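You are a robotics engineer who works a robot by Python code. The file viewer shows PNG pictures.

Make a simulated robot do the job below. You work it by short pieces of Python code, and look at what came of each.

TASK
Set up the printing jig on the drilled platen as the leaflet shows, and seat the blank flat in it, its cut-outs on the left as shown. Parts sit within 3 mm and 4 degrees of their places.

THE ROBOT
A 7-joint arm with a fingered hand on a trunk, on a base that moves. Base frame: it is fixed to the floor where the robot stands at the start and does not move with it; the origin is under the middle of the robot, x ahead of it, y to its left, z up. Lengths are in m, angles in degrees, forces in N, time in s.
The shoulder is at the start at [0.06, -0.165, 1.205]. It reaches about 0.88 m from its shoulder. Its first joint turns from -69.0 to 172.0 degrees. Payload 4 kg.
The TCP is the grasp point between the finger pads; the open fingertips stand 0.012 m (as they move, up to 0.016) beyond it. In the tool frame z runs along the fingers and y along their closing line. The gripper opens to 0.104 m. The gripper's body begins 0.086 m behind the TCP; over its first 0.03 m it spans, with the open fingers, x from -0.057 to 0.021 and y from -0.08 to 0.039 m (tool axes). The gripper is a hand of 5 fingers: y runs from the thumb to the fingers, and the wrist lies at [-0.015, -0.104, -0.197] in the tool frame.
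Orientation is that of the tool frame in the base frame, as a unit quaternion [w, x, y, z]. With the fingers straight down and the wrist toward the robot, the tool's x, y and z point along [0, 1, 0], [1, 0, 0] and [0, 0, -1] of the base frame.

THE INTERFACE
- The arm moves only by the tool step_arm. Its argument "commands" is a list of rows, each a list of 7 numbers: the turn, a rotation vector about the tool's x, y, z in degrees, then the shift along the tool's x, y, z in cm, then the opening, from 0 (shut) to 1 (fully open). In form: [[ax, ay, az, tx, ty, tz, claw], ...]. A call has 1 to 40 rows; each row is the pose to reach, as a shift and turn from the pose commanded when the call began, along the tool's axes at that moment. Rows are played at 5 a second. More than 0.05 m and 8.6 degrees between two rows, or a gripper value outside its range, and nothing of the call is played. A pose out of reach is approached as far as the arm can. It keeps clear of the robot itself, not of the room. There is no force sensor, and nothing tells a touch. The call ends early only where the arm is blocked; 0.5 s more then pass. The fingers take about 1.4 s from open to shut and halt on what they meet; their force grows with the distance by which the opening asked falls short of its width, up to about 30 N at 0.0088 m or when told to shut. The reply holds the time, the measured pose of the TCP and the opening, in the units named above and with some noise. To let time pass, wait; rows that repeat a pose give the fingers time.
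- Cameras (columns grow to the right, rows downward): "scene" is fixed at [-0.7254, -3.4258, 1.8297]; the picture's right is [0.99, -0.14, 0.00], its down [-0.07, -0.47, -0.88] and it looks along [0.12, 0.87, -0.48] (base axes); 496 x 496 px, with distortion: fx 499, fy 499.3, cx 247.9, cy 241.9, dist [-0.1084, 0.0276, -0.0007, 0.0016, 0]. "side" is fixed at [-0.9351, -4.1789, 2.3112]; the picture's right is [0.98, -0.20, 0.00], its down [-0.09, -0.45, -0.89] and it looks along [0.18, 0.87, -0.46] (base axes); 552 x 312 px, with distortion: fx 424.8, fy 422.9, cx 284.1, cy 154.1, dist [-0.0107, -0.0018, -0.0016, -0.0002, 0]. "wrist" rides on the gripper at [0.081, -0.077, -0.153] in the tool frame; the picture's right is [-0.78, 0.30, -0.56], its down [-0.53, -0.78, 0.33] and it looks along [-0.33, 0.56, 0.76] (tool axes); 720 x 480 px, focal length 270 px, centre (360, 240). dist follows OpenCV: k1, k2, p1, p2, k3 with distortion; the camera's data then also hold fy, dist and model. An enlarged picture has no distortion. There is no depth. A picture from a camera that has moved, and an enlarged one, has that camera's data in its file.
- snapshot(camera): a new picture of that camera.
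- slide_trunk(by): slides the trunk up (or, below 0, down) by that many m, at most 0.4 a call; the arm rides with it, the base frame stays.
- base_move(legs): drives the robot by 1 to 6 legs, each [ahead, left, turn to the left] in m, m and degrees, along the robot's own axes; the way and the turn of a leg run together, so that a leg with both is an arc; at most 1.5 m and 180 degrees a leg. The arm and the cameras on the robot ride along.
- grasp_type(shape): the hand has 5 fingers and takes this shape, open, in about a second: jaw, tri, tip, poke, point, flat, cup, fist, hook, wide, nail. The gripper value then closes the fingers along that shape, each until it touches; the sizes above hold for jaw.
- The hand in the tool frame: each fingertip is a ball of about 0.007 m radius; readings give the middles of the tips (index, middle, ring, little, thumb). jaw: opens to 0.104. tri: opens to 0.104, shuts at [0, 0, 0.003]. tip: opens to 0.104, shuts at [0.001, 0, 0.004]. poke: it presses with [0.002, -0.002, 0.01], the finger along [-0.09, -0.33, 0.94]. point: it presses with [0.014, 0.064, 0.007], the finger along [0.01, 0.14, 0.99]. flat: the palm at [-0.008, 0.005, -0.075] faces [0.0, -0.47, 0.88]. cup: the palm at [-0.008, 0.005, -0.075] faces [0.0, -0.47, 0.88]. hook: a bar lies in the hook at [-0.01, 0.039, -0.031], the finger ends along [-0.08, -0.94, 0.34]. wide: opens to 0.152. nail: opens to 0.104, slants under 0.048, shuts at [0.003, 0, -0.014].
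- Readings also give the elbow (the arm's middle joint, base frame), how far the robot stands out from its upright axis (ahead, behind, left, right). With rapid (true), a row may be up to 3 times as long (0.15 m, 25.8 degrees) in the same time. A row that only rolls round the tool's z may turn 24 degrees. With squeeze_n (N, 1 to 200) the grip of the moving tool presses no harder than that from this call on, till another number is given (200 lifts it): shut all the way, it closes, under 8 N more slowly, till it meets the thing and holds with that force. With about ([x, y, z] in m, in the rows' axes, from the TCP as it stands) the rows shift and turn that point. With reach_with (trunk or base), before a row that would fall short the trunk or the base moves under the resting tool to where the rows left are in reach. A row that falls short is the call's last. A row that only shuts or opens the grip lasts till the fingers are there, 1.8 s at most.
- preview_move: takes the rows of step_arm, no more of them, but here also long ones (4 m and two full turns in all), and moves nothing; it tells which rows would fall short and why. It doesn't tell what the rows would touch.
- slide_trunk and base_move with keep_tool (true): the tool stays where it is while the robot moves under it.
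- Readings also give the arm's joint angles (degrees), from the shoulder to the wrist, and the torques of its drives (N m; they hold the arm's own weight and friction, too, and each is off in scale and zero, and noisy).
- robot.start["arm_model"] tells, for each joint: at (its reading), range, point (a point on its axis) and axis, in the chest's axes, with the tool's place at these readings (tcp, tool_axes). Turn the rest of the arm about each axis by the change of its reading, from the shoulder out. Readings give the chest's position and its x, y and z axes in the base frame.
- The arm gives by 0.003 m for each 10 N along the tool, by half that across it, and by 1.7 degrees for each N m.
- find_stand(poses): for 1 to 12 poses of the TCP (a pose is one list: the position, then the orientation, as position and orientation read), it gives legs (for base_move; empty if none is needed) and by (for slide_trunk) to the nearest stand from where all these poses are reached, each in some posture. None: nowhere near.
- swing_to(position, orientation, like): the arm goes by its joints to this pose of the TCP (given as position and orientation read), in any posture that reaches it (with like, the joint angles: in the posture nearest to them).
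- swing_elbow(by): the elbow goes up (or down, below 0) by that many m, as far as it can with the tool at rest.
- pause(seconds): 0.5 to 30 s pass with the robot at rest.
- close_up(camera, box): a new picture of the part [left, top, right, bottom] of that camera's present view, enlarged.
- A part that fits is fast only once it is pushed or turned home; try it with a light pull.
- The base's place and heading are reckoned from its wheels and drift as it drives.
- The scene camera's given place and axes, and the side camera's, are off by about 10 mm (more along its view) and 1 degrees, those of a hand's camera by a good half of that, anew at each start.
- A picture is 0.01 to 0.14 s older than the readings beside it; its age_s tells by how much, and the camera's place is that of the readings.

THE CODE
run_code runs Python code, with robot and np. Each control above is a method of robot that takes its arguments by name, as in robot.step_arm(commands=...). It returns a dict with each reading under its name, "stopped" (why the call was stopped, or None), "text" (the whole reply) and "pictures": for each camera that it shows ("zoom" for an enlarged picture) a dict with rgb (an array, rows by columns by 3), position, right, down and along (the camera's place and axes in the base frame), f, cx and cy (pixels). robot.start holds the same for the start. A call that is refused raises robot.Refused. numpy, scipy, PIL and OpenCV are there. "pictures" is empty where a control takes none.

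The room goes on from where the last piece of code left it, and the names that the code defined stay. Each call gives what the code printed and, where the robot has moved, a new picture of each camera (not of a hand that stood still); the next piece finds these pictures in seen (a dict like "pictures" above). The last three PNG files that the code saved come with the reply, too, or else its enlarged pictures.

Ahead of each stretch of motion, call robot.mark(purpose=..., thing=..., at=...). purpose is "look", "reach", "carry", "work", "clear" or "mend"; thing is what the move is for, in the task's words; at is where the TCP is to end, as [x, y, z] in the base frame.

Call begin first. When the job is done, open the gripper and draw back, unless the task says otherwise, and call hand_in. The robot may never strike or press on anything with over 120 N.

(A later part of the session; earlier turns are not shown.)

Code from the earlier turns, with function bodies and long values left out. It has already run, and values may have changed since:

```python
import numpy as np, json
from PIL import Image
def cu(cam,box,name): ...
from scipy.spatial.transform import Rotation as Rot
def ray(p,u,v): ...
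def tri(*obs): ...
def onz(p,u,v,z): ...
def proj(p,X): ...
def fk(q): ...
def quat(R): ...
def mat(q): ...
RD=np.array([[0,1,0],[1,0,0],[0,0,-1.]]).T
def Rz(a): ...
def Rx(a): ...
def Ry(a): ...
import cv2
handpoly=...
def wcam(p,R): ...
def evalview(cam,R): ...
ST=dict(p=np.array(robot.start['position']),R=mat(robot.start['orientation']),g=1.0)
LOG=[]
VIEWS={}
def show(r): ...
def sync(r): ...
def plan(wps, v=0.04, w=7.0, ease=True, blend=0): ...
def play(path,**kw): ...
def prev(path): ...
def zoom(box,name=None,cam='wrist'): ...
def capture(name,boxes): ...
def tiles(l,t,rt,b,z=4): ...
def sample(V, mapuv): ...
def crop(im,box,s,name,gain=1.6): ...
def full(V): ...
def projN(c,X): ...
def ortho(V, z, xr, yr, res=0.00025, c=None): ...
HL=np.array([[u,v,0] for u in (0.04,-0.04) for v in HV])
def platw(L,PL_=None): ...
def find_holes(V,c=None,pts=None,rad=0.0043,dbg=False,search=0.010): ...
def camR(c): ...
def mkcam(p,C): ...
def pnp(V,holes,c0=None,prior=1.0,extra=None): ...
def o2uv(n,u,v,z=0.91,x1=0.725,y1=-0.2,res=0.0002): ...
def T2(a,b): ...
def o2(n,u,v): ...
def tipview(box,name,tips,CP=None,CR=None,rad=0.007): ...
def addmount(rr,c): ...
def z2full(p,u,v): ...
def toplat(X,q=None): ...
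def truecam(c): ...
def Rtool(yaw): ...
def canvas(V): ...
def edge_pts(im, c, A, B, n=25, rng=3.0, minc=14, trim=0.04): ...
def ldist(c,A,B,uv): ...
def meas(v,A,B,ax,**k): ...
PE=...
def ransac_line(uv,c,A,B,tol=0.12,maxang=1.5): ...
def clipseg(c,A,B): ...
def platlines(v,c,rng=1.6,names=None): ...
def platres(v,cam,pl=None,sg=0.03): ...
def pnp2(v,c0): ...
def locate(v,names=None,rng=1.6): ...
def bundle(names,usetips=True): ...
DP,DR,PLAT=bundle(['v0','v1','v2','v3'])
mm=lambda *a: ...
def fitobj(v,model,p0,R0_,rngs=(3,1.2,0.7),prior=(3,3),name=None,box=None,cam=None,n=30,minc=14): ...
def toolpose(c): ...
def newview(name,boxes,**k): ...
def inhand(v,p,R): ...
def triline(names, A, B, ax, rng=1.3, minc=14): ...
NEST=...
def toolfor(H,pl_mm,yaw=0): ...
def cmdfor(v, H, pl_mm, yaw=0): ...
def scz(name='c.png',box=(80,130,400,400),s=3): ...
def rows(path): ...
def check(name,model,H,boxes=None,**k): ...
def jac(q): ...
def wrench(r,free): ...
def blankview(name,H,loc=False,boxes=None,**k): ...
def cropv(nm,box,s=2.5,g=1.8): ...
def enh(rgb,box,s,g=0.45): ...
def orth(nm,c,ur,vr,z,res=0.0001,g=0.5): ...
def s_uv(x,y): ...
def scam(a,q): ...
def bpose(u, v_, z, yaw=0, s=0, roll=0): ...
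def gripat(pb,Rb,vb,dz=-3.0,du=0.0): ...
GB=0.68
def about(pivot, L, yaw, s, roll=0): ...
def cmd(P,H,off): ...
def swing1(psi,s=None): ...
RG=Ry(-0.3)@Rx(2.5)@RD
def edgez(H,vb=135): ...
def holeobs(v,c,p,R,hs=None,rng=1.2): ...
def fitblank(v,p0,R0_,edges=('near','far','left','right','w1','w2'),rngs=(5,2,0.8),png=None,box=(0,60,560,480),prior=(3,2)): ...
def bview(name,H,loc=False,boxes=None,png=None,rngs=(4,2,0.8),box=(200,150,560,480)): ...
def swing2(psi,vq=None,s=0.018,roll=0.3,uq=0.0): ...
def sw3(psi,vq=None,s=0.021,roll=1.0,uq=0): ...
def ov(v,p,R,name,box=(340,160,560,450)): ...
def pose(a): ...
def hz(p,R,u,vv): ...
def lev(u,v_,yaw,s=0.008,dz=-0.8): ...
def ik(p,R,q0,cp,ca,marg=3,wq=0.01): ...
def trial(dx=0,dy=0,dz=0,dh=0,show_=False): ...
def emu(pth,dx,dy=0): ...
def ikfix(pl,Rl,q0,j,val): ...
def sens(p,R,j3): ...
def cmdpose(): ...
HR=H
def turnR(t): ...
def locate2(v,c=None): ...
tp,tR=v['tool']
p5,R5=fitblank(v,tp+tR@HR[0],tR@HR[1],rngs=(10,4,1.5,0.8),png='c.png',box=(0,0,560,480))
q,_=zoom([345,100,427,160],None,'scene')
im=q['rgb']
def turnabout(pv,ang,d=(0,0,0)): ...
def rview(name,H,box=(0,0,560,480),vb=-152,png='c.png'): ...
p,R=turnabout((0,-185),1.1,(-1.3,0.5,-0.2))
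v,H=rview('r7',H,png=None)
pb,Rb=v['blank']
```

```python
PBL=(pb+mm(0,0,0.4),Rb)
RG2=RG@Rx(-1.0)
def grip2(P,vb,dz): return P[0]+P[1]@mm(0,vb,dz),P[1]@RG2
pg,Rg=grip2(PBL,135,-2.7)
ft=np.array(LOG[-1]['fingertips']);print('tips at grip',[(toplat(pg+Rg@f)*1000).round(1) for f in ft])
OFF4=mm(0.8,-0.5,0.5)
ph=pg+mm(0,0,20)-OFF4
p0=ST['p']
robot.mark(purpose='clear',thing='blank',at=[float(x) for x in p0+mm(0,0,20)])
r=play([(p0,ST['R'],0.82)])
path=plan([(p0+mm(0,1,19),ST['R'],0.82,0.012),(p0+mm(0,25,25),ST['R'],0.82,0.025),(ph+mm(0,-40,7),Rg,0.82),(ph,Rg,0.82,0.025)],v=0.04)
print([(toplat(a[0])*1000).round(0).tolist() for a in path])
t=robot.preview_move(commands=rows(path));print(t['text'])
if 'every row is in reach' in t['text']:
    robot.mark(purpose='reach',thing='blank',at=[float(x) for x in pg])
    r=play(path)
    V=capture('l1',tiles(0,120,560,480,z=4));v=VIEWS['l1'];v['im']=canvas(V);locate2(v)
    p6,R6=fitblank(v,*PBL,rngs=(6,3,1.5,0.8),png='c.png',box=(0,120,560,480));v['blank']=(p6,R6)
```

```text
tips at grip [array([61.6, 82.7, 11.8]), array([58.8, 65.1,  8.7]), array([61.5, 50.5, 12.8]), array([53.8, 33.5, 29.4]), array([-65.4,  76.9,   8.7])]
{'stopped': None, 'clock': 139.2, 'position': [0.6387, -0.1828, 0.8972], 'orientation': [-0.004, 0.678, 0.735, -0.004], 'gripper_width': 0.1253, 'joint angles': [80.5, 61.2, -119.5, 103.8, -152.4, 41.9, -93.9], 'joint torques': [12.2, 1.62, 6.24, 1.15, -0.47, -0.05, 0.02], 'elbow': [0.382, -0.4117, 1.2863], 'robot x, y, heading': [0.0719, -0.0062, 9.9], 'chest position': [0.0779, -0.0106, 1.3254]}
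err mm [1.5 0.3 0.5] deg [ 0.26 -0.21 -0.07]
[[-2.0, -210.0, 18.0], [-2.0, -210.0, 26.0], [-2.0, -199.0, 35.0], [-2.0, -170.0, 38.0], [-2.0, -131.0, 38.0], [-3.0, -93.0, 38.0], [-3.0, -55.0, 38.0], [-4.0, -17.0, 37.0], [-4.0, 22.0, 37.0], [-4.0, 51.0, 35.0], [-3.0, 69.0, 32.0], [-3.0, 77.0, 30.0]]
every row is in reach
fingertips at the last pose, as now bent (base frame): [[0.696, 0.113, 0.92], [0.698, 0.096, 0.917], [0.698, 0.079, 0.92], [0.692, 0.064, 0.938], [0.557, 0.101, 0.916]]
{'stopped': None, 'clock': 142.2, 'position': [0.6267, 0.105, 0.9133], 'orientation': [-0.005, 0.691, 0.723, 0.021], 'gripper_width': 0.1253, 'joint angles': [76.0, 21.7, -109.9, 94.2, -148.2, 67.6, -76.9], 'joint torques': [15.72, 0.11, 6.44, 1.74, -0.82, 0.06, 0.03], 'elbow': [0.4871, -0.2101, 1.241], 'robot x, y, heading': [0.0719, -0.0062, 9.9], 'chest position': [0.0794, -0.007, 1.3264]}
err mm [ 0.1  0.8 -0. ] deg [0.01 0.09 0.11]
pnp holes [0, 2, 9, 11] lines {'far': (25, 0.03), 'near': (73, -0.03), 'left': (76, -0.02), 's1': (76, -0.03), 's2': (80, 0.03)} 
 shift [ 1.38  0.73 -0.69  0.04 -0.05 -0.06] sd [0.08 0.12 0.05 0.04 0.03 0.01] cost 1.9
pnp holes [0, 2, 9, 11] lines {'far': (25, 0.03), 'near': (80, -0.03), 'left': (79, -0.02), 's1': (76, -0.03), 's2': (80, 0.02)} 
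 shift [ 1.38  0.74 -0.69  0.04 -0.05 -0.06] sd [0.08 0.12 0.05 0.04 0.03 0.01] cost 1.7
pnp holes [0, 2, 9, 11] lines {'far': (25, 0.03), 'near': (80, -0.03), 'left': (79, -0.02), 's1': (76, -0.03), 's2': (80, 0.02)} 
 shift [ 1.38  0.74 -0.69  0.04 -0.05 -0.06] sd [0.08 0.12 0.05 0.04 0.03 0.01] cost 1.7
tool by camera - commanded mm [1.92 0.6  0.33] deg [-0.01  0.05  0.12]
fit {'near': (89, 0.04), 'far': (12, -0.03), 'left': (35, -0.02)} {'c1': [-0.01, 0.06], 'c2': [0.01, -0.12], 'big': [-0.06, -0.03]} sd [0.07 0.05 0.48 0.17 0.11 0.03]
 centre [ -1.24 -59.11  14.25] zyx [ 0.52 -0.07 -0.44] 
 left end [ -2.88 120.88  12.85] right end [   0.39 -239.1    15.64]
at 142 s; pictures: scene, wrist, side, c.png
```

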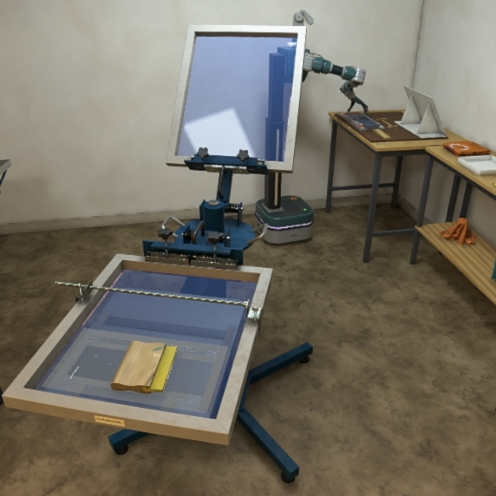

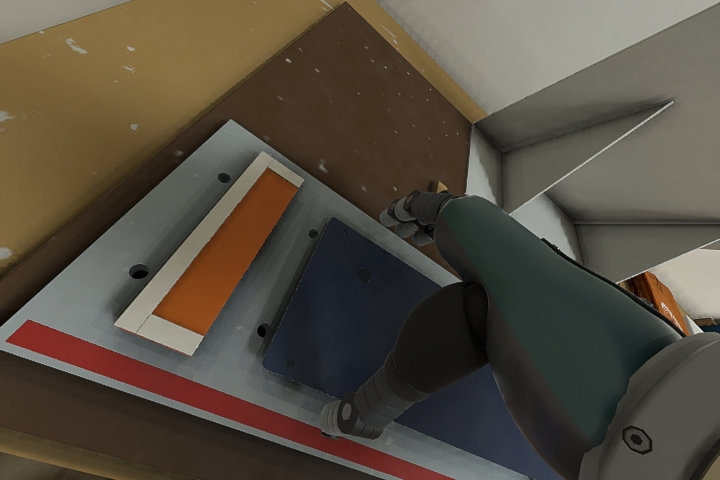

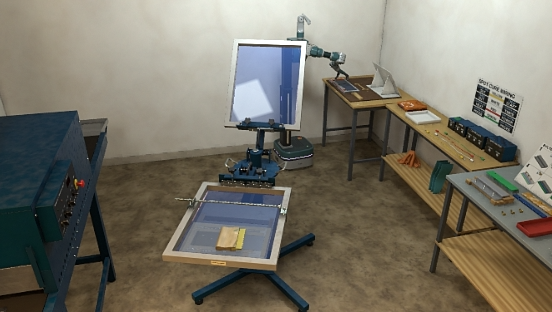

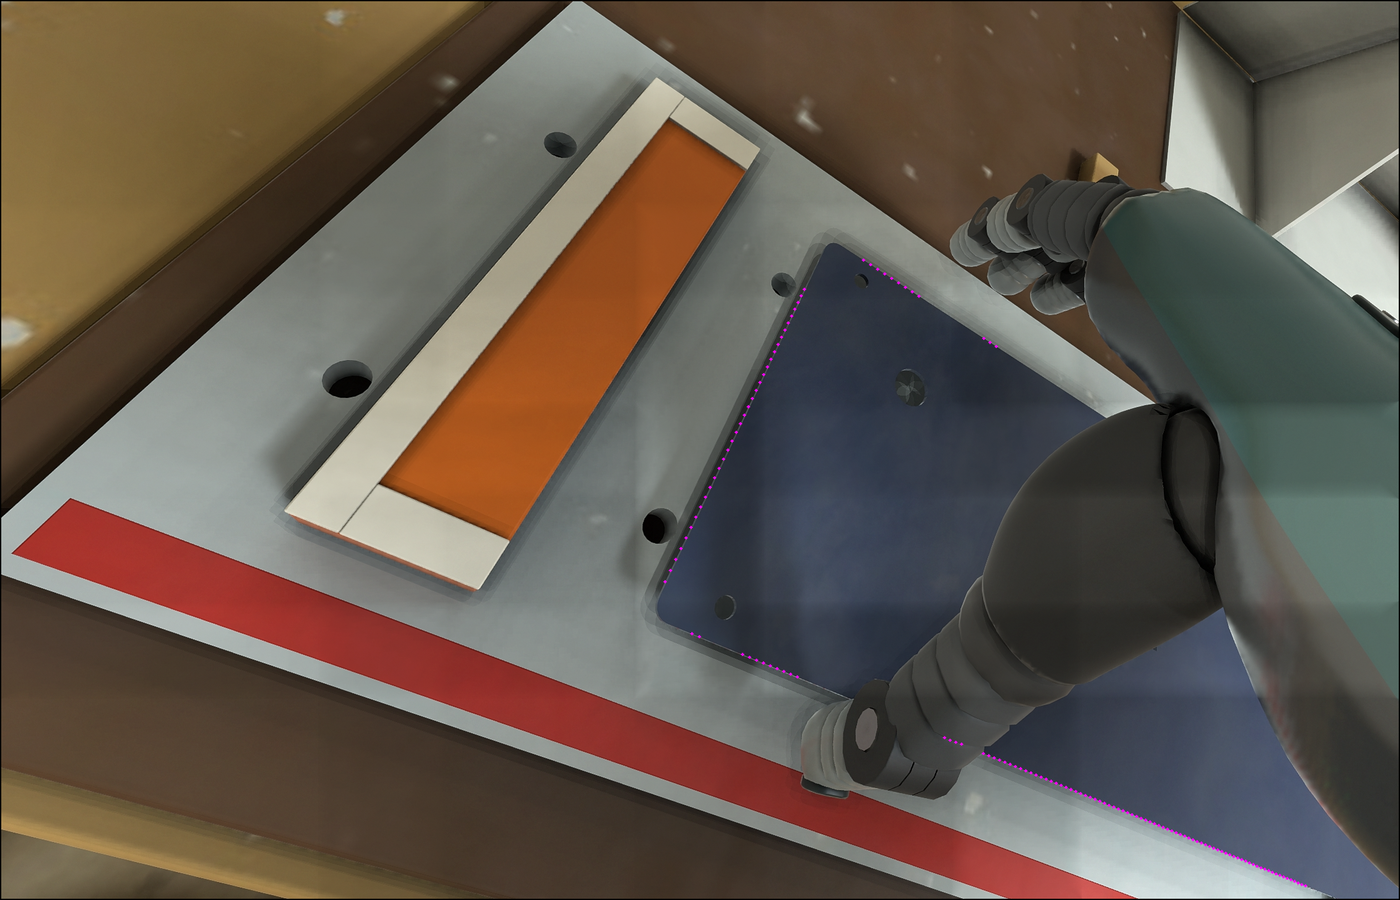

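```python
PBL=(p6+mm(0,0,0.2),R6)
OFF4=mm(1.7,0.3,0.6)
RG2=Rz(0.45)@RG@Rx(-1.0)
pg=PBL[0]+PBL[1]@mm(-1.4,135,-2.6);Rg=PBL[1]@RG2
HL_=(Rg.T@(PBL[0]-pg),Rg.T@PBL[1])
print((toplat(pg)*1000).round(1))
path=plan([(pg-OFF4,Rg,0.82)],v=0.008);path.append((pg-OFF4,Rg,GB))
r=play(path,squeeze_n=13)
def drawn(vc,zl,ul=0.2,ur=0.0,roll=0.2):
    # blank resting on the right back rim, its left end at height zl
    vl=vc+180;s=(zl-15.5)/(vl+185);yaw=-np.degrees((ul-ur)/(vl+185))
    return bpose(ur+(ul-ur)*(vc+185)/(vl+185),vc,15.5+s*(vc+185),yaw,s,roll)
steps=[(-59,15.0,-2.8),(-58,16.8,-2.4),(-53,17.6,-1.5),(-45,17.6,-0.6),(-37,17.6,0.0),(-32.5,17.6,0.2),(-31,17.6,0.2)]
path=[(*cmd(drawn(*a),HL_,OFF4),GB) for a in steps]
robot.mark(purpose='carry',thing='blank',at=[float(x) for x in path[-1][0]])
r=play(path)
v,H=rview('l2',HL_,box=(0,120,560,480),vb=135)
pb,Rb=v['blank'];print('corners',[(toplat(pb+Rb@mm(a,b,0))*1000).round(2) for a,b in[(-57.5,180),(57.5,180),(0,-152)]])
```

```text
[-3.9 75.8 10.8]
{'stopped': None, 'clock': 145.0, 'position': [0.6243, 0.1023, 0.8938], 'orientation': [-0.004, 0.69, 0.723, 0.022], 'gripper_width': 0.1116, 'joint angles': [74.0, 21.4, -110.9, 92.8, -150.5, 66.3, -75.8], 'joint torques': [15.29, 0.48, 6.07, 1.23, -0.71, 0.17, 0.09], 'elbow': [0.4837, -0.2132, 1.2292], 'robot x, y, heading': [0.0719, -0.0062, 9.9], 'chest position': [0.079, -0.0071, 1.3264]}
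err mm [ 0.5 -0.3  0.4] deg [ 0.02 -0.14 -0.31]
{'stopped': None, 'clock': 146.6, 'position': [0.626, 0.1308, 0.8969], 'orientation': [-0.009, 0.693, 0.72, 0.026], 'gripper_width': 0.1113, 'joint angles': [73.7, 17.5, -109.7, 89.5, -149.1, 67.1, -75.6], 'joint torques': [17.76, -1.37, 7.71, 1.72, -0.92, 0.12, 0.06], 'elbow': [0.4867, -0.1885, 1.2281], 'robot x, y, heading': [0.0719, -0.0062, 9.9], 'chest position': [0.0798, -0.0068, 1.3264]}
err mm [ 0.5 -0.  -0.4] deg [-0.05  0.07 -0.23]
pnp holes [0, 9] lines {'far': (21, 0.02), 'near': (49, -0.02), 'left': (80, -0.03), 's1': (71, -0.02), 's2': (62, 0.04)} 
 shift [ 1.54  0.92  0.33  0.05 -0.09 -0.15] sd [0.12 0.19 0.1  0.06 0.04 0.01] cost 2.6
pnp holes [0, 9] lines {'far': (21, 0.02), 'near': (80, -0.02), 'left': (80, -0.02), 's1': (80, -0.02), 's2': (80, 0.03)} 
 shift [ 1.49  0.95  0.28  0.05 -0.11 -0.15] sd [0.11 0.19 0.09 0.07 0.04 0.01] cost 1.8
pnp holes [0, 9] lines {'far': (21, 0.02), 'near': (80, -0.02), 'left': (80, -0.02), 's1': (80, -0.02), 's2': (80, 0.03)} 
 shift [ 1.49  0.95  0.28  0.05 -0.11 -0.15] sd [0.11 0.19 0.09 0.07 0.04 0.01] cost 1.8
tool by camera - commanded mm [ 1.62 -0.74  0.04] deg [-0.07  0.07 -0.19]
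fit {'near': (86, 0.04), 'left': (38, -0.03)} {'c1': [-0.0, 0.03], 'c2': [-0.0, -0.13], 'big': [-0.01, -0.1]} sd [0.08 0.04 0.45 0.15 0.1  0.03]
 centre [  0.77 -31.7   15.22] zyx [-0.09 -0.16  0.01] 
 left end [  1.06 148.3   15.27] right end [   0.49 -211.7    15.18]
 in tool mm [-134.48    1.73   -7.59]
[-0.32  1.26 -2.79] (array([  0.7, -55.1,  -3.1]), array([-10.9,  59.8,  -1.1]))
corners [array([-56.44, 148.39,  15.11]), array([ 58.55, 148.21,  15.43]), array([   0.53, -183.7 ,   15.18])]
at 147 s; pictures: scene, wrist, side, c.png
```

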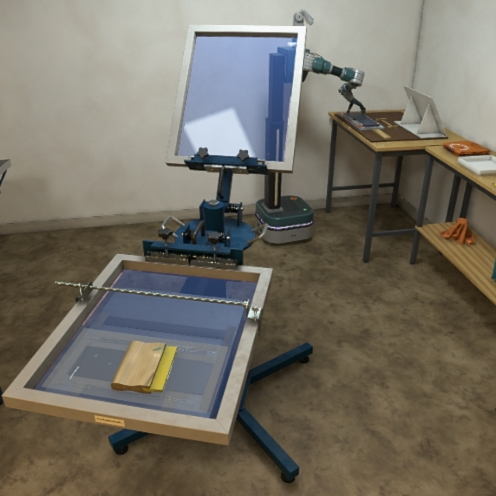

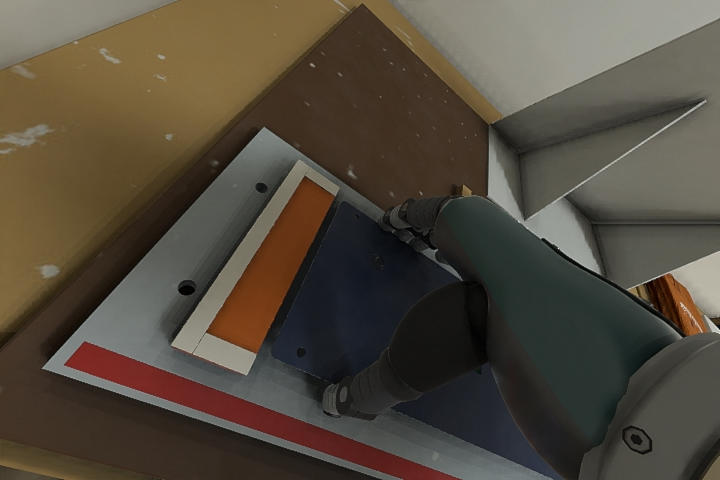

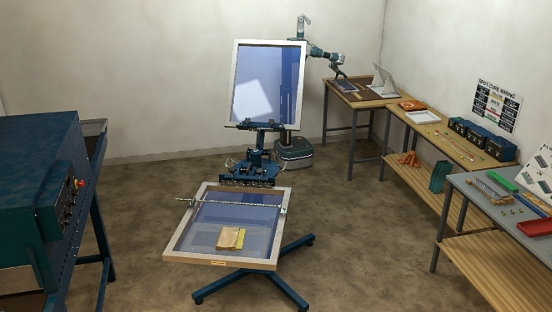

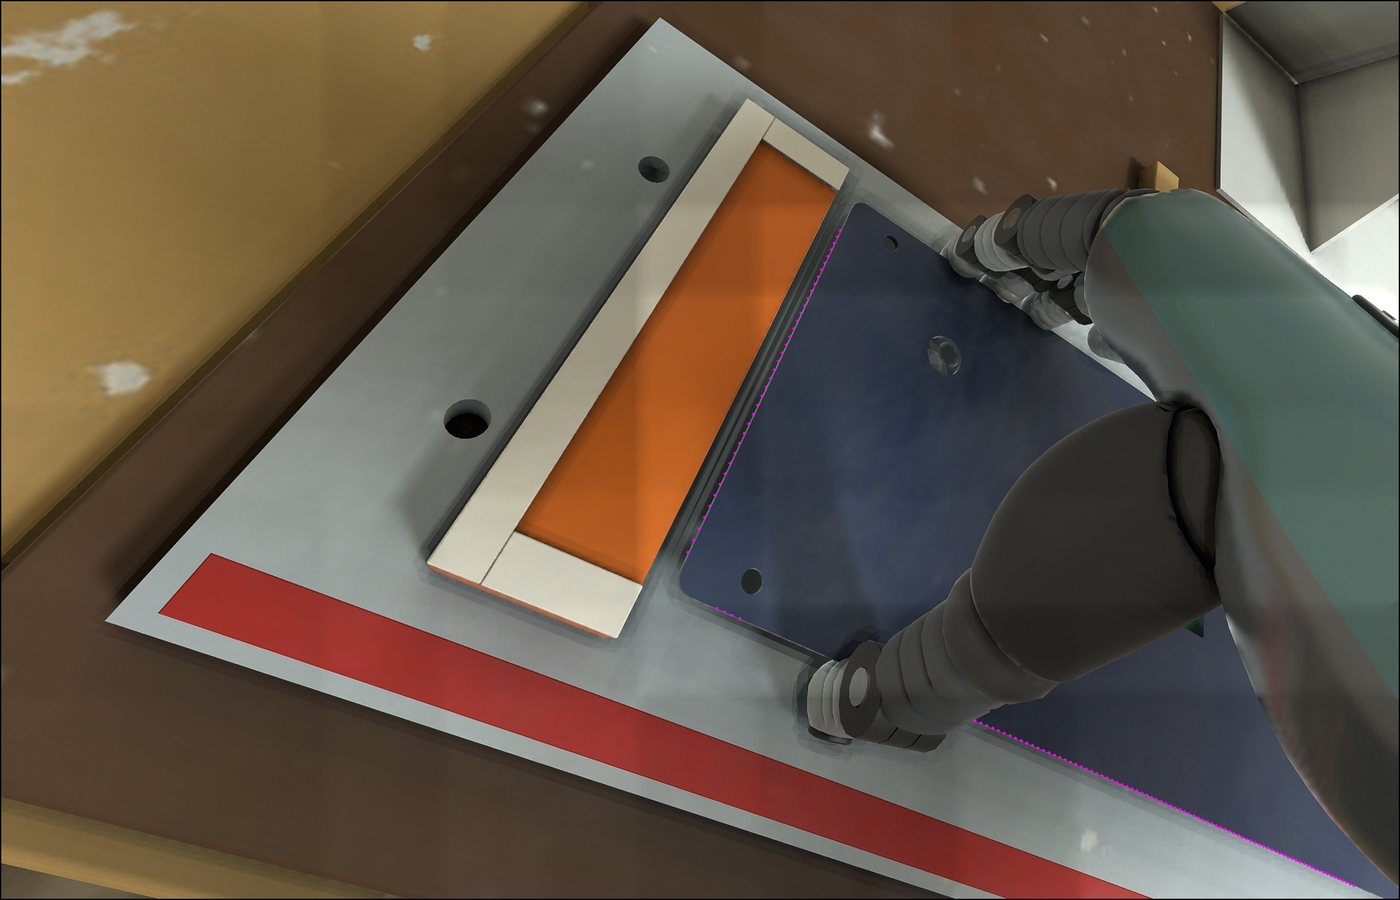

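```python
pn_,Rn_=fitobj(v,{k:NEST[k] for k in('outer','end','inner','endin')}|{'e2':(mm(-68,-18,15.5),mm(-68,18,15.5)),'ei2':(mm(-58.05,-9,15.5),mm(-58.05,18,15.5))},platw(mm(0.2,172,0)),Rz(PLAT[3]+180),rngs=(1.5,1,0.7),prior=(0.7,0.3))
un=(toplat(pn_)*1000)[0];vn=(toplat(pn_)*1000)[1]
du=np.clip(un,-0.2,0.5)-1.06
p0,R0c=ST['p'].copy(),ST['R'].copy();Rn=Rz(0.05)@R0c
d=lambda a,b,c:p0+Rz(PLAT[3])@mm(a,b,c)
path=[(d(du*0.6,1.5,0.8),Rn,GB),(d(du,6,1.1),Rn,GB),(d(du,13,1.1),Rn,GB),(d(du,20,1.1),Rn,GB),(d(du,26.5,0.9),Rn,GB),(d(du,30.5,0.7),Rn,GB),(d(du,31.8,0.6),Rn,GB)]
robot.mark(purpose='carry',thing='blank',at=[float(x) for x in path[-1][0]])
r=play(path)
v,H=rview('l3',H,box=(0,120,560,480),vb=135)
pb,Rb=v['blank'];print('corners',[(toplat(pb+Rb@mm(a,b,0))*1000).round(2) for a,b in[(-57.5,180),(57.5,180),(0,-180)]])
zoom([230,300,340,400],'a.png')
q,_=zoom([340,108,385,138],None,'scene');im=q['rgb'];Image.fromarray(im).resize((im.shape[1]*2,im.shape[0]*2),Image.LANCZOS).save('b.png')
```

```text
fit {'outer': (30, 0.09), 'end': (30, -0.04), 'inner': (30, -0.31), 'endin': (30, 0.04), 'e2': (30, 0.04), 'ei2': (30, -0.04)} sd [0.08 0.06 0.23 0.19 0.17 0.04]
 in platen mm [4.0000e-02 1.7173e+02 3.1000e-01] euler zyx [ 1.7999e+02 -3.5000e-01  3.0000e-02]
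{'stopped': None, 'clock': 148.3, 'position': [0.6249, 0.162, 0.8975], 'orientation': [-0.009, 0.693, 0.72, 0.026], 'gripper_width': 0.1114, 'joint angles': [73.3, 12.5, -108.9, 85.2, -147.8, 67.8, -76.0], 'joint torques': [18.04, -1.7, 7.47, 1.43, -0.98, 0.01, 0.0], 'elbow': [0.486, -0.1574, 1.2211], 'robot x, y, heading': [0.0719, -0.0062, 9.9], 'chest position': [0.0799, -0.0065, 1.3264]}
err mm [ 1.6 -0.5 -0.4] deg [-0.05  0.07 -0.28]
pnp holes [0, 9] lines {'far': (15, -0.13), 'near': (49, 2.89), 'left': (80, -0.38), 's1': (63, -0.24), 's2': (50, -1.98)} 
 shift [11.27 -3.47 11.78  0.95  3.43  0.62] sd [1.57 0.75 1.48 0.22 0.52 0.08] cost 1073.0
pnp holes [0, 9] lines {'far': (15, -0.07), 'near': (10, 6.0), 'left': (80, -0.19), 's1': (55, -0.06), 's2': (22, -0.25)} 
 shift [ 3.72 -1.32  3.7   0.51  0.76  0.25] sd [0.39 0.48 0.46 0.15 0.15 0.05] cost 537.6
pnp holes [0, 9] lines {'far': (15, 0.02), 'near': (34, -0.01), 'left': (80, -0.05), 's1': (66, -0.02), 's2': (46, 0.03)} 
 shift [ 2.05  0.4   0.92  0.08 -0.02 -0.07] sd [0.11 0.28 0.11 0.1  0.04 0.01] cost 3.3
tool by camera - commanded mm [ 2.83 -0.83  0.04] deg [-0.03  0.07 -0.24]
fit {'near': (81, 0.03), 'left': (38, -0.06)} {'c1': [-0.48, -0.04], 'c2': [-0.0, -0.09]} sd [0.27 0.09 1.85 0.55 0.17 0.07]
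 centre [-0.85  0.81 22.87] zyx [-0.48  1.91 -1.7 ] 
 left end [  0.48 180.73  17.52] right end [  -2.19 -179.1    28.22]
 in tool mm [-1.3327e+02  9.0000e-02 -1.4720e+01]
[-0.82  3.31 -4.56] (array([  2.2, -56. ,  -8.1]), array([-10.4,  58.7,  -2.4]))
corners [array([-56.99, 181.21,  19.43]), array([ 57.94, 180.25,  15.6 ]), array([  -2.19, -179.1 ,   28.22])]
at 148 s; pictures: scene, wrist, side, c.png, a.png, b.png
```

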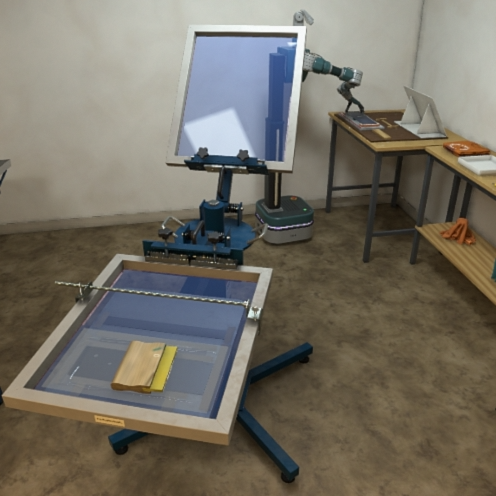

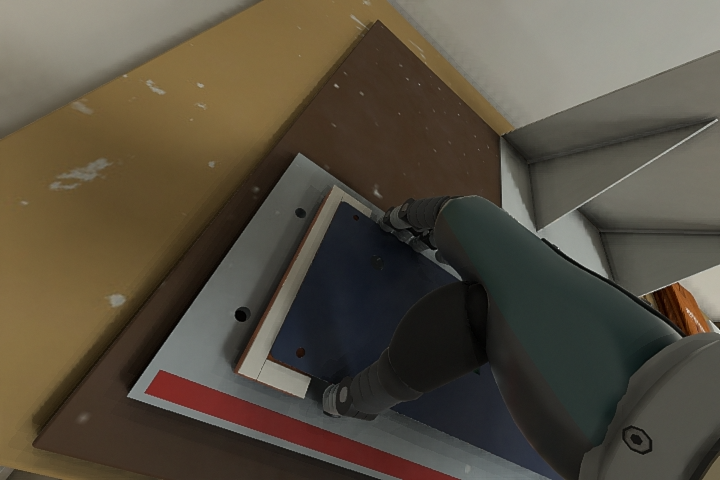

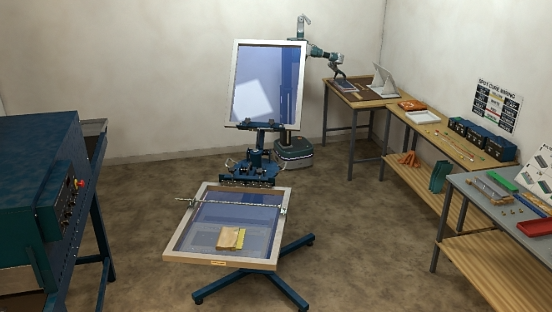

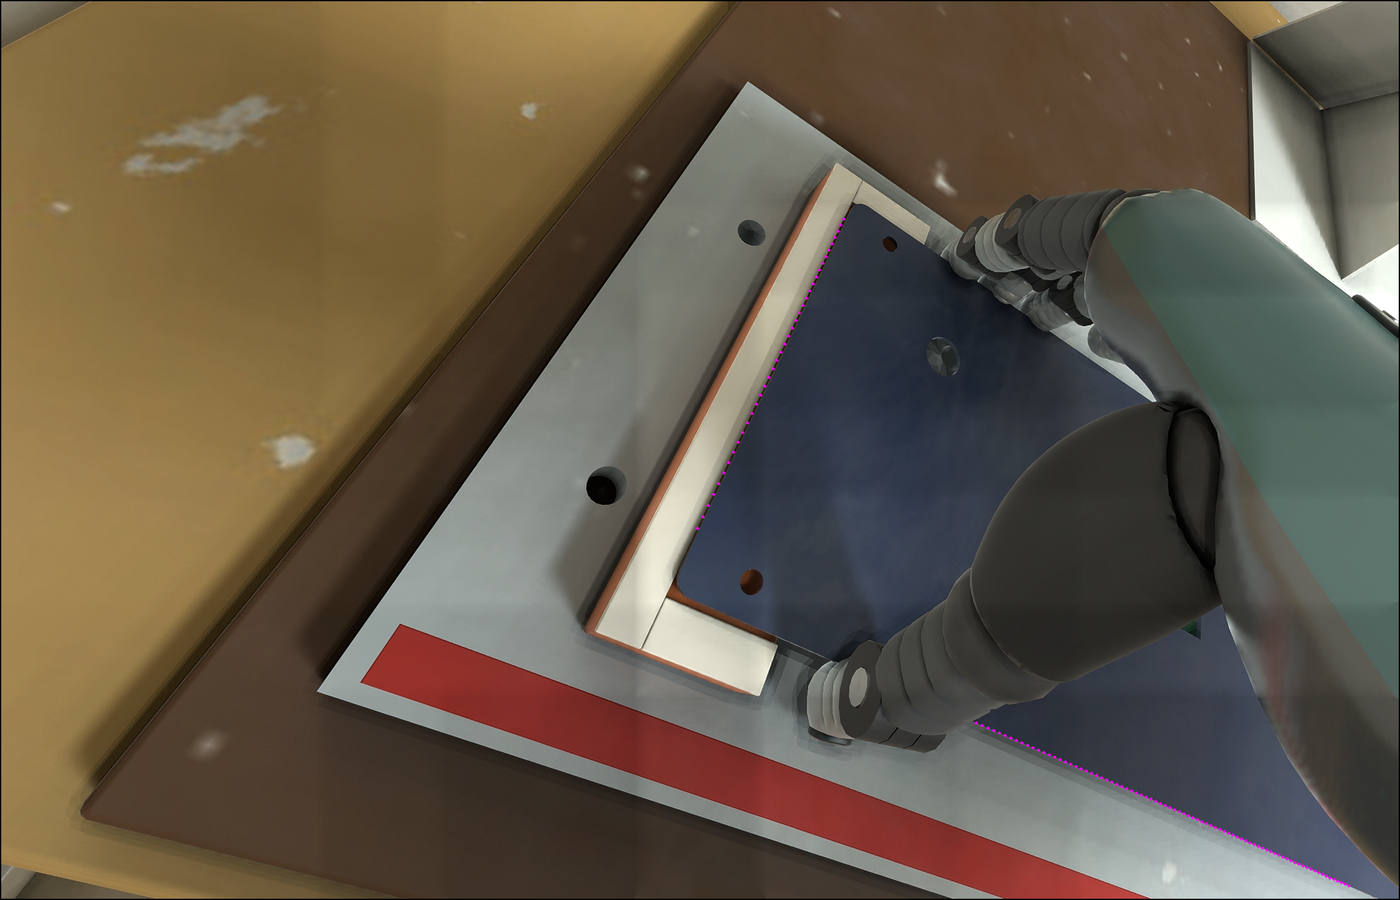

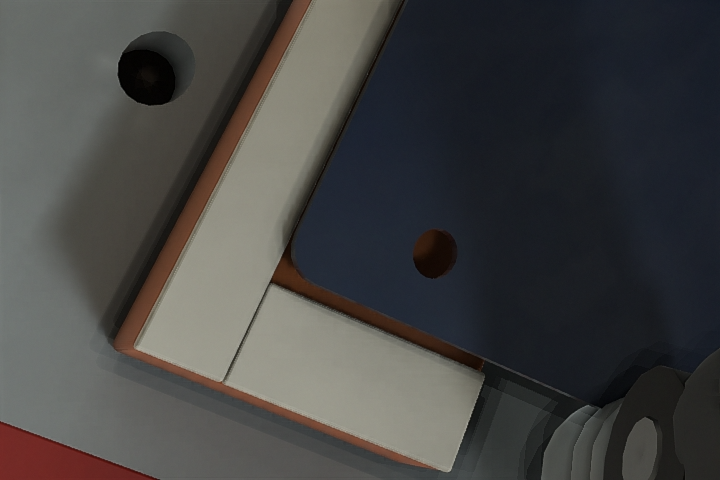

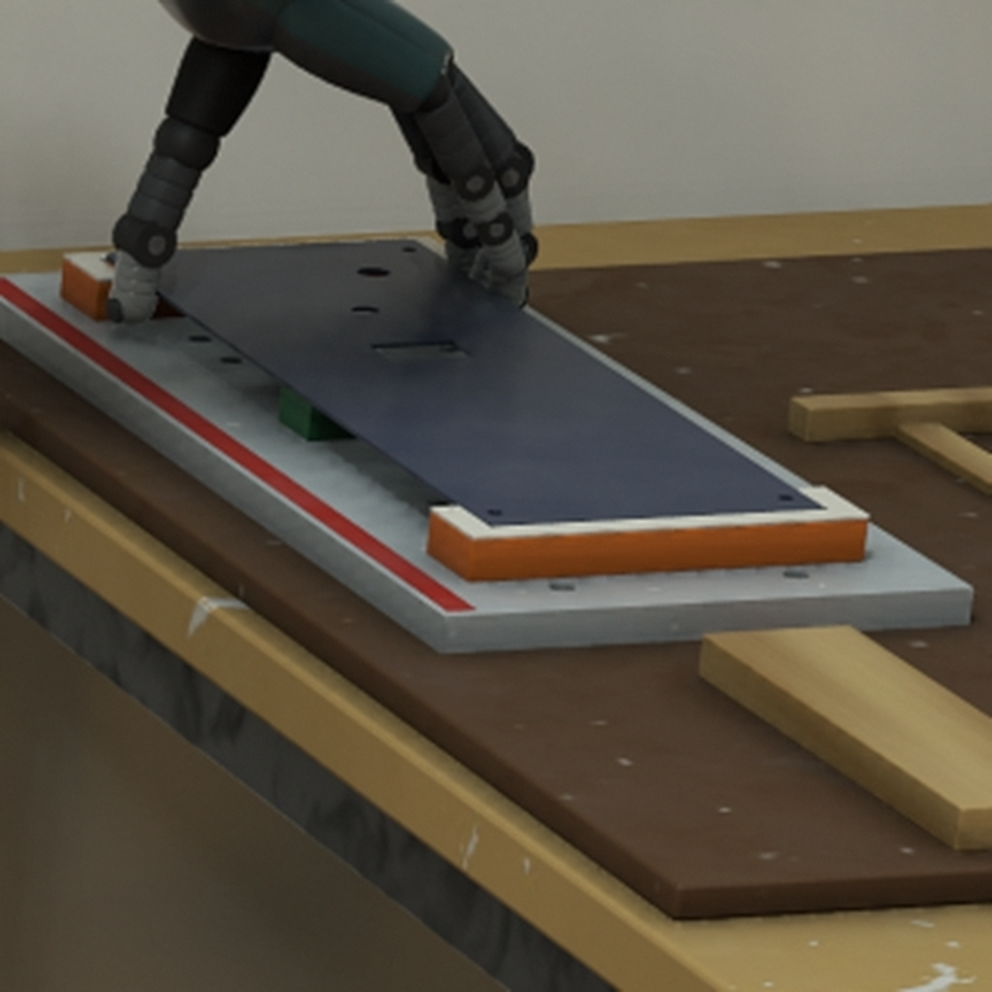

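```python
v=VIEWS['l3'];locate(v,rng=1.2);v['tool']=toolpose(v['cam']);tp,tR=v['tool']
H2=inhand(VIEWS['l2'],*VIEWS['l2']['blank'])
pb,Rb=fitblank(v,tp+tR@H2[0],tR@H2[1],edges=('near','far'),rngs=(0.9,0.8,0.8),png='c.png',box=(200,150,560,480),prior=(1,0.4));v['blank']=(pb,Rb)
H=inhand(v,pb,Rb);print(Rot.from_matrix(RD@H[1]).as_euler('ZYX',degrees=True).round(2),edgez(H,135))
print('corners',[(toplat(pb+Rb@mm(a,b,0))*1000).round(2) for a,b in[(-57.5,180),(57.5,180),(0,-180)]])
zoom([315,175,390,225],'a.png');zoom([255,335,330,385],'b.png')
```

```text
pnp holes [0, 9] lines {} 
 shift [ 1.76  0.53  0.65  0.03 -0.13 -0.06] sd [0.75 0.81 0.82 0.28 0.3  0.03] cost 0.5
pnp holes [0, 9] lines {'far': (8, 0.02), 'near': (40, -0.01), 'left': (40, -0.03), 's1': (40, -0.02), 's2': (40, 0.03)} 
 shift [ 2.01  0.44  0.85  0.07 -0.04 -0.07] sd [0.11 0.27 0.08 0.09 0.04 0.01] cost 2.0
 in tool mm [-134.48    1.73   -7.59]
fit {'near': (82, 0.01)} {'c1': [-0.0, 0.02], 'c2': [-0.01, -0.03], 'big': [0.02, -0.01]} sd [0.09 0.05 0.51 0.16 0.11 0.03]
 centre [ 5.200e-01 -1.000e-02  1.414e+01] zyx [-0.16  0.26  0.66] 
 left end [  1.04 179.97  16.2 ] right end [ 1.000e-02 -1.800e+02  1.207e+01]
 in tool mm [-134.53    1.26   -6.01]
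[-0.41  1.7  -2.17] (array([  0.8, -55.4,  -3.4]), array([-11. ,  59.5,  -0.4]))
corners [array([-56.46, 180.14,  16.46]), array([ 58.54, 179.81,  15.93]), array([ 1.000e-02, -1.800e+02,  1.207e+01])]
at 148 s; pictures: c.png, a.png, b.png
```

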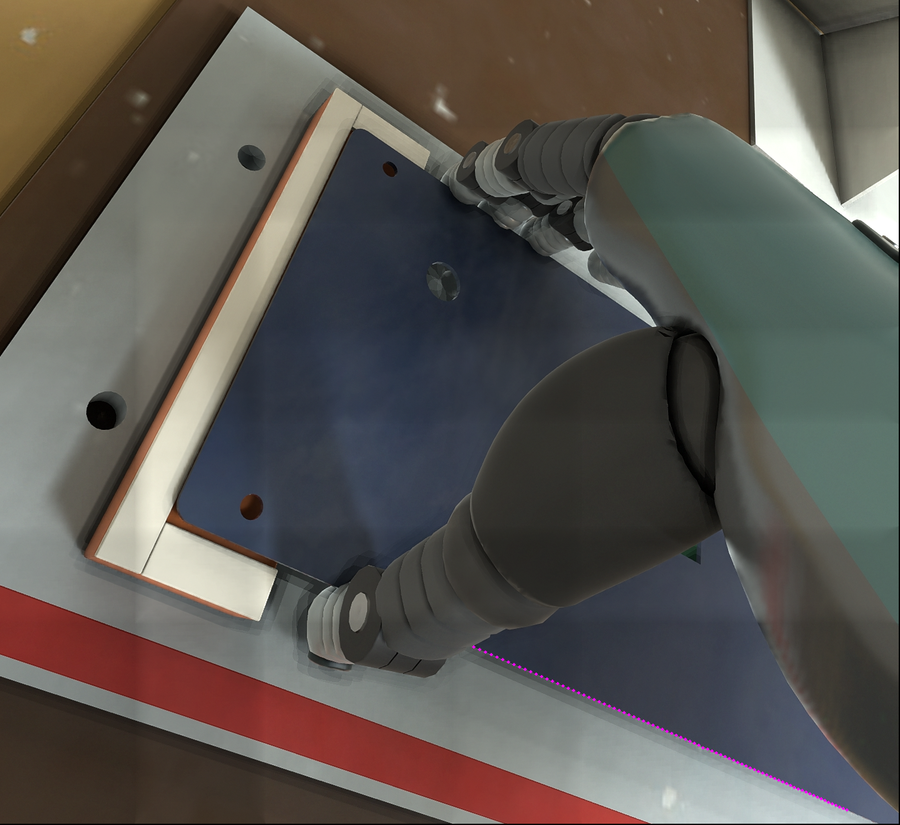

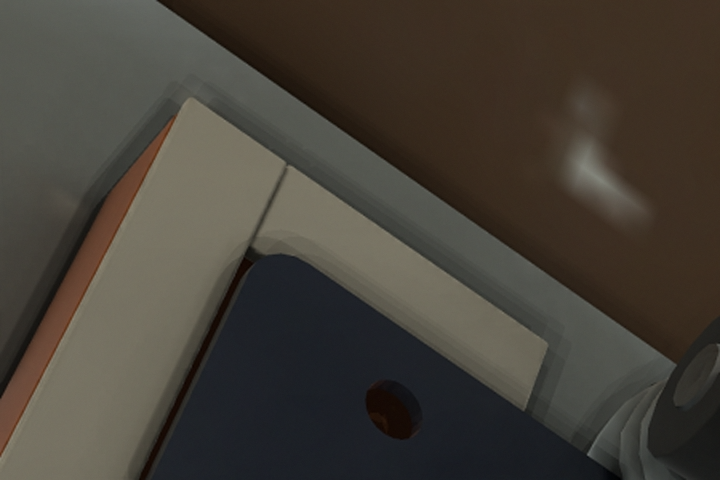

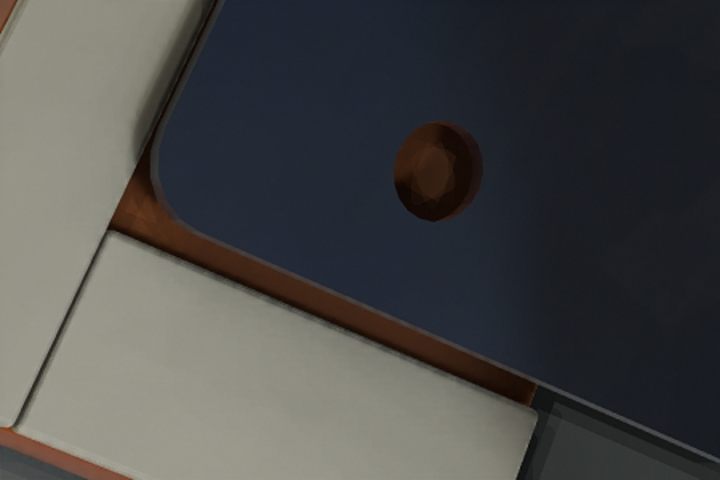

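```python
p0,R0c=ST['p'].copy(),ST['R'].copy();Rn=Rz(0.15)@R0c
path=[(d(-1.0,-0.2,0),Rn,GB),(d(-1.1,-0.2,-1.0),Rn,GB),(d(-1.1,-0.2,-2.2),Rn,GB),(d(-1.1,-0.2,-3.0),Rn,GB)]
robot.mark(purpose='carry',thing='blank',at=[float(x) for x in path[-1][0]])
r=play(path)
def lview(name,P,box=(0,120,560,480),png=None,edges=('near','far')):
    v=newview(name,tiles(*box,z=4),rng=1.2)
    pb,Rb=fitblank(v,*P(v),edges=edges,rngs=(1.2,0.8,0.8),png=png,box=box,prior=(1,0.4));v['blank']=(pb,Rb)
    print('corners',[(toplat(pb+Rb@mm(a,b,0))*1000).round(2) for a,b in[(-57.5,180),(57.5,180),(-57.5,-180),(57.5,-180)]]);return v
v=lview('l4',lambda v:(v['tool'][0]+v['tool'][1]@H[0],v['tool'][1]@H[1]))
H4=inhand(v,*v['blank']);print(edgez(H4,135))
zoom([315,175,390,225],'a.png');zoom([255,335,330,385],'b.png')
```

```text
{'stopped': None, 'clock': 149.1, 'position': [0.6244, 0.1624, 0.8968], 'orientation': [-0.009, 0.692, 0.721, 0.025], 'gripper_width': 0.1122, 'joint angles': [73.1, 12.5, -109.0, 85.1, -148.0, 67.7, -76.0], 'joint torques': [16.2, -2.03, 6.65, 1.49, -0.82, -0.07, 0.08], 'elbow': [0.4894, -0.1581, 1.2219], 'robot x, y, heading': [0.0719, -0.0062, 9.9], 'chest position': [0.0799, -0.0065, 1.3264]}
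err mm [2.2 0.1 1.9] deg [-0.14  0.14 -0.27]
pnp holes [0, 9] lines {} 
 shift [ 0.81  0.66  0.85  0.04 -0.1  -0.03] sd [0.69 0.81 0.78 0.28 0.29 0.03] cost 0.3
pnp holes [0, 9] lines {'far': (8, 0.02), 'near': (40, -0.02), 'left': (40, -0.03), 's1': (40, -0.02), 's2': (40, 0.04)} 
 shift [ 1.1   0.75  1.11  0.01  0.01 -0.04] sd [0.1  0.27 0.08 0.09 0.04 0.01] cost 1.7
tool by camera - commanded mm [ 2.85 -0.27  1.29] deg [-0.05  0.11 -0.31]
fit {'near': (87, 0.0)} {'c1': [0.01, 0.01], 'big': [-0.01, -0.01]} sd [0.08 0.05 0.53 0.25 0.28 0.04]
 centre [-0.16  0.13 12.52] zyx [0.1  0.43 0.64] 
 left end [ -0.45 180.12  14.53] right end [ 1.3000e-01 -1.7986e+02  1.0510e+01]
corners [array([-57.94, 180.02,  14.97]), array([ 57.05, 180.21,  14.1 ]), array([ -57.37, -179.96,   10.95]), array([  57.63, -179.76,   10.07])]
 in tool mm [-134.74    1.44   -6.11]
(array([  0.4, -55.6,  -3.6]), array([-11.1,  59.3,  -0.4]))
at 149 s; pictures: scene, wrist, side, a.png, b.png
```

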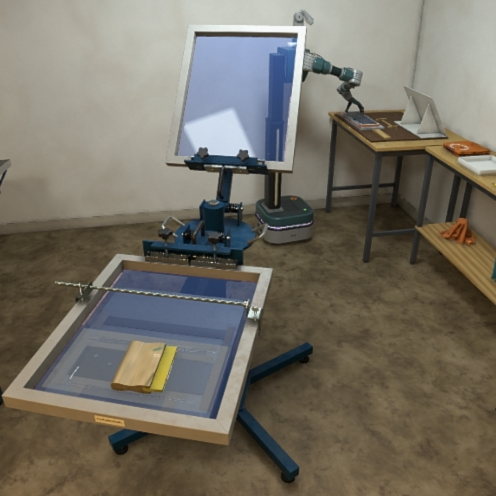

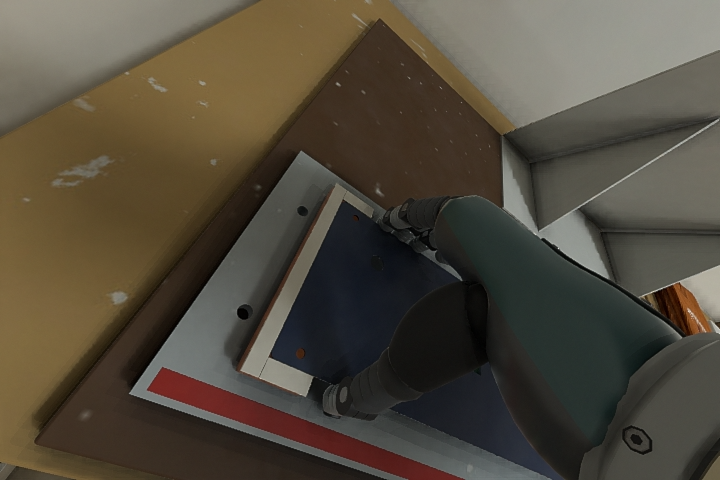

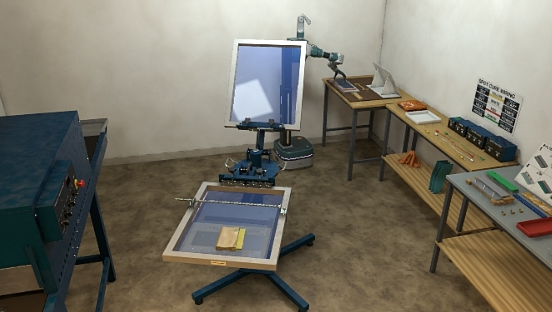

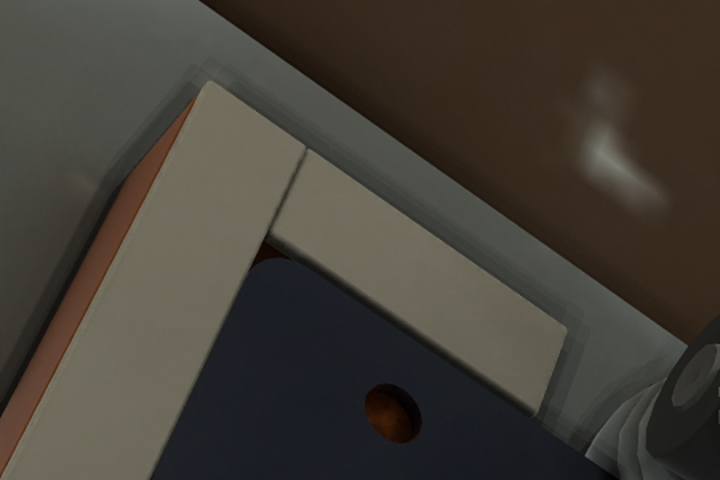

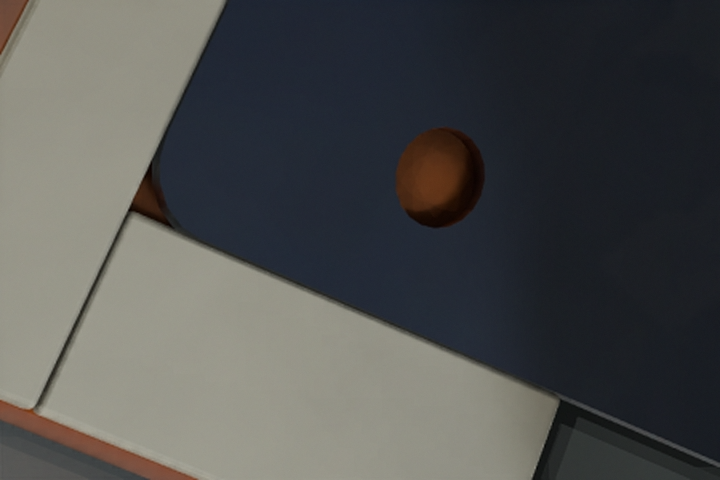

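```python
def avgzoom(box,cam,n=8):
    ims=[]
    for i in range(n):
        q,_=zoom(box,None,cam);ims.append(q['rgb'].astype(np.float32))
    return np.mean(ims,0),q
im,q=avgzoom([354,122,384,138],'scene')
print({k:(x if k!='rgb' else x.shape) for k,x in q.items()})
SZ=(im,q)
a=np.clip(im*1.25,0,255).astype(np.uint8)
Image.fromarray(a[130:370]).resize((496*3,240*3),Image.BICUBIC).save('a.png')
```

```text
{'position': array([-0.7254, -3.4258,  1.8297]), 'right': array([ 0.9899, -0.1419,  0.    ]), 'down': array([-0.0679, -0.4737, -0.8781]), 'along': array([ 0.1246,  0.8692, -0.4785]), 'f': 7288.4, 'cx': -1539.0, 'cy': 1898.7, 'age_s': 0.018, 'rgb': (496, 496, 3)}
at 149 s; pictures: a.png
```

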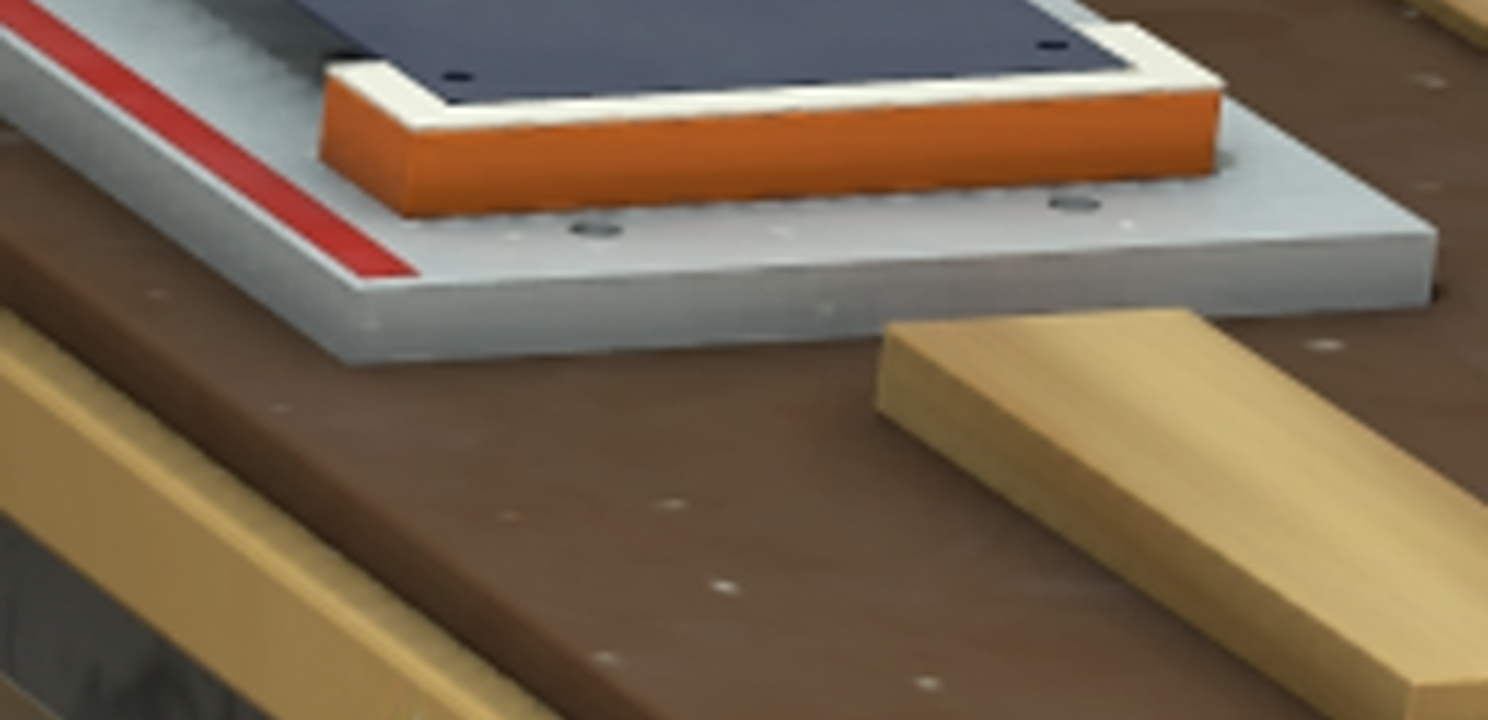

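```python
im,q=SZ
def prj(X):
    dd=platw(np.array(X,float)/1000)-q['position'];z=dd@q['along'];return np.array([q['f']*(dd@q['right'])/z+q['cx'],q['f']*(dd@q['down'])/z+q['cy']])
g=im.mean(2)
def blob(x,y,rx=9,ry=4):
    x0,y0=int(round(x)),int(round(y));sub=g[y0-ry:y0+ry+1,x0-rx:x0+rx+1];w=np.clip(np.median(sub)-sub-3,0,None);yy,xx=np.mgrid[y0-ry:y0+ry+1,x0-rx:x0+rx+1]
    return np.array([(w*xx).sum(),(w*yy).sum()])/w.sum()
obs={'c4':blob(458/3-.33,77/3+129.67),'c3':blob(1052/3-.33,46/3+129.67),'h1':blob(596/3-.33,229/3+129.67,12,5),'h2':blob(1073/3-.33,204/3+129.67,12,5)}
hs=[h for h in HL*1000 if h[1]<-200];print(hs,obs)
hs=sorted(hs,key=lambda h:h[0]);off=np.mean([obs['h1']-prj(hs[0]),obs['h2']-prj(hs[-1])],0);print('offs',obs['h1']-prj(hs[0]),obs['h2']-prj(hs[-1]))
for k,u in(('c4',-50),('c3',50)):
    J=np.c_[prj([u+1,-165,15.6])-prj([u,-165,15.6]),prj([u,-165,16.6])-prj([u,-165,15.6])]
    print(k,'du,dz from flush',np.linalg.solve(J,obs[k]-off-prj([u,-165,15.6])).round(2))
a=cv2.resize(np.clip(im*1.2,0,255).astype(np.uint8),None,fx=3,fy=3,interpolation=cv2.INTER_CUBIC)
for X in [(-68,-190.3,15.5),(68,-190.3,15.5),(-68,-154.3,15.5),(68,-154.3,15.5),(-58,-181.1,15.5),(58,-181.1,15.5),(-58,-154.3,15.5),(58,-154.3,15.5),(-68,-190.3,0),(68,-190.3,0),(-50,-165,15.6),(50,-165,15.6),(-57.5,-120,15.6),(57.5,-120,15.6)]:
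    x=(prj(X)+off+.5)*3-.5;cv2.circle(a,tuple(np.int32(x*16)),32,(255,0,255),-1,cv2.LINE_AA,4)
Image.fromarray(a[330:700]).save('a.png')
```

```text
[] {'c4': array([152.00894109, 155.16796299]), 'c3': array([350.43900914, 144.65833845]), 'h1': array([196.57890987, 204.76767074]), 'h2': array([356.24885051, 196.59603896])}
Traceback (most recent call last):
  File "code114", line 11, in <module>
    hs=sorted(hs,key=lambda h:h[0]);off=np.mean([obs['h1']-prj(hs[0]),obs['h2']-prj(hs[-1])],0);print('offs',obs['h1']-prj(hs[0]),obs['h2']-prj(hs[-1]))
                                                               ~~^^^
IndexError: list index out of range
at 149 s; pictures: none, as the robot has not moved
```

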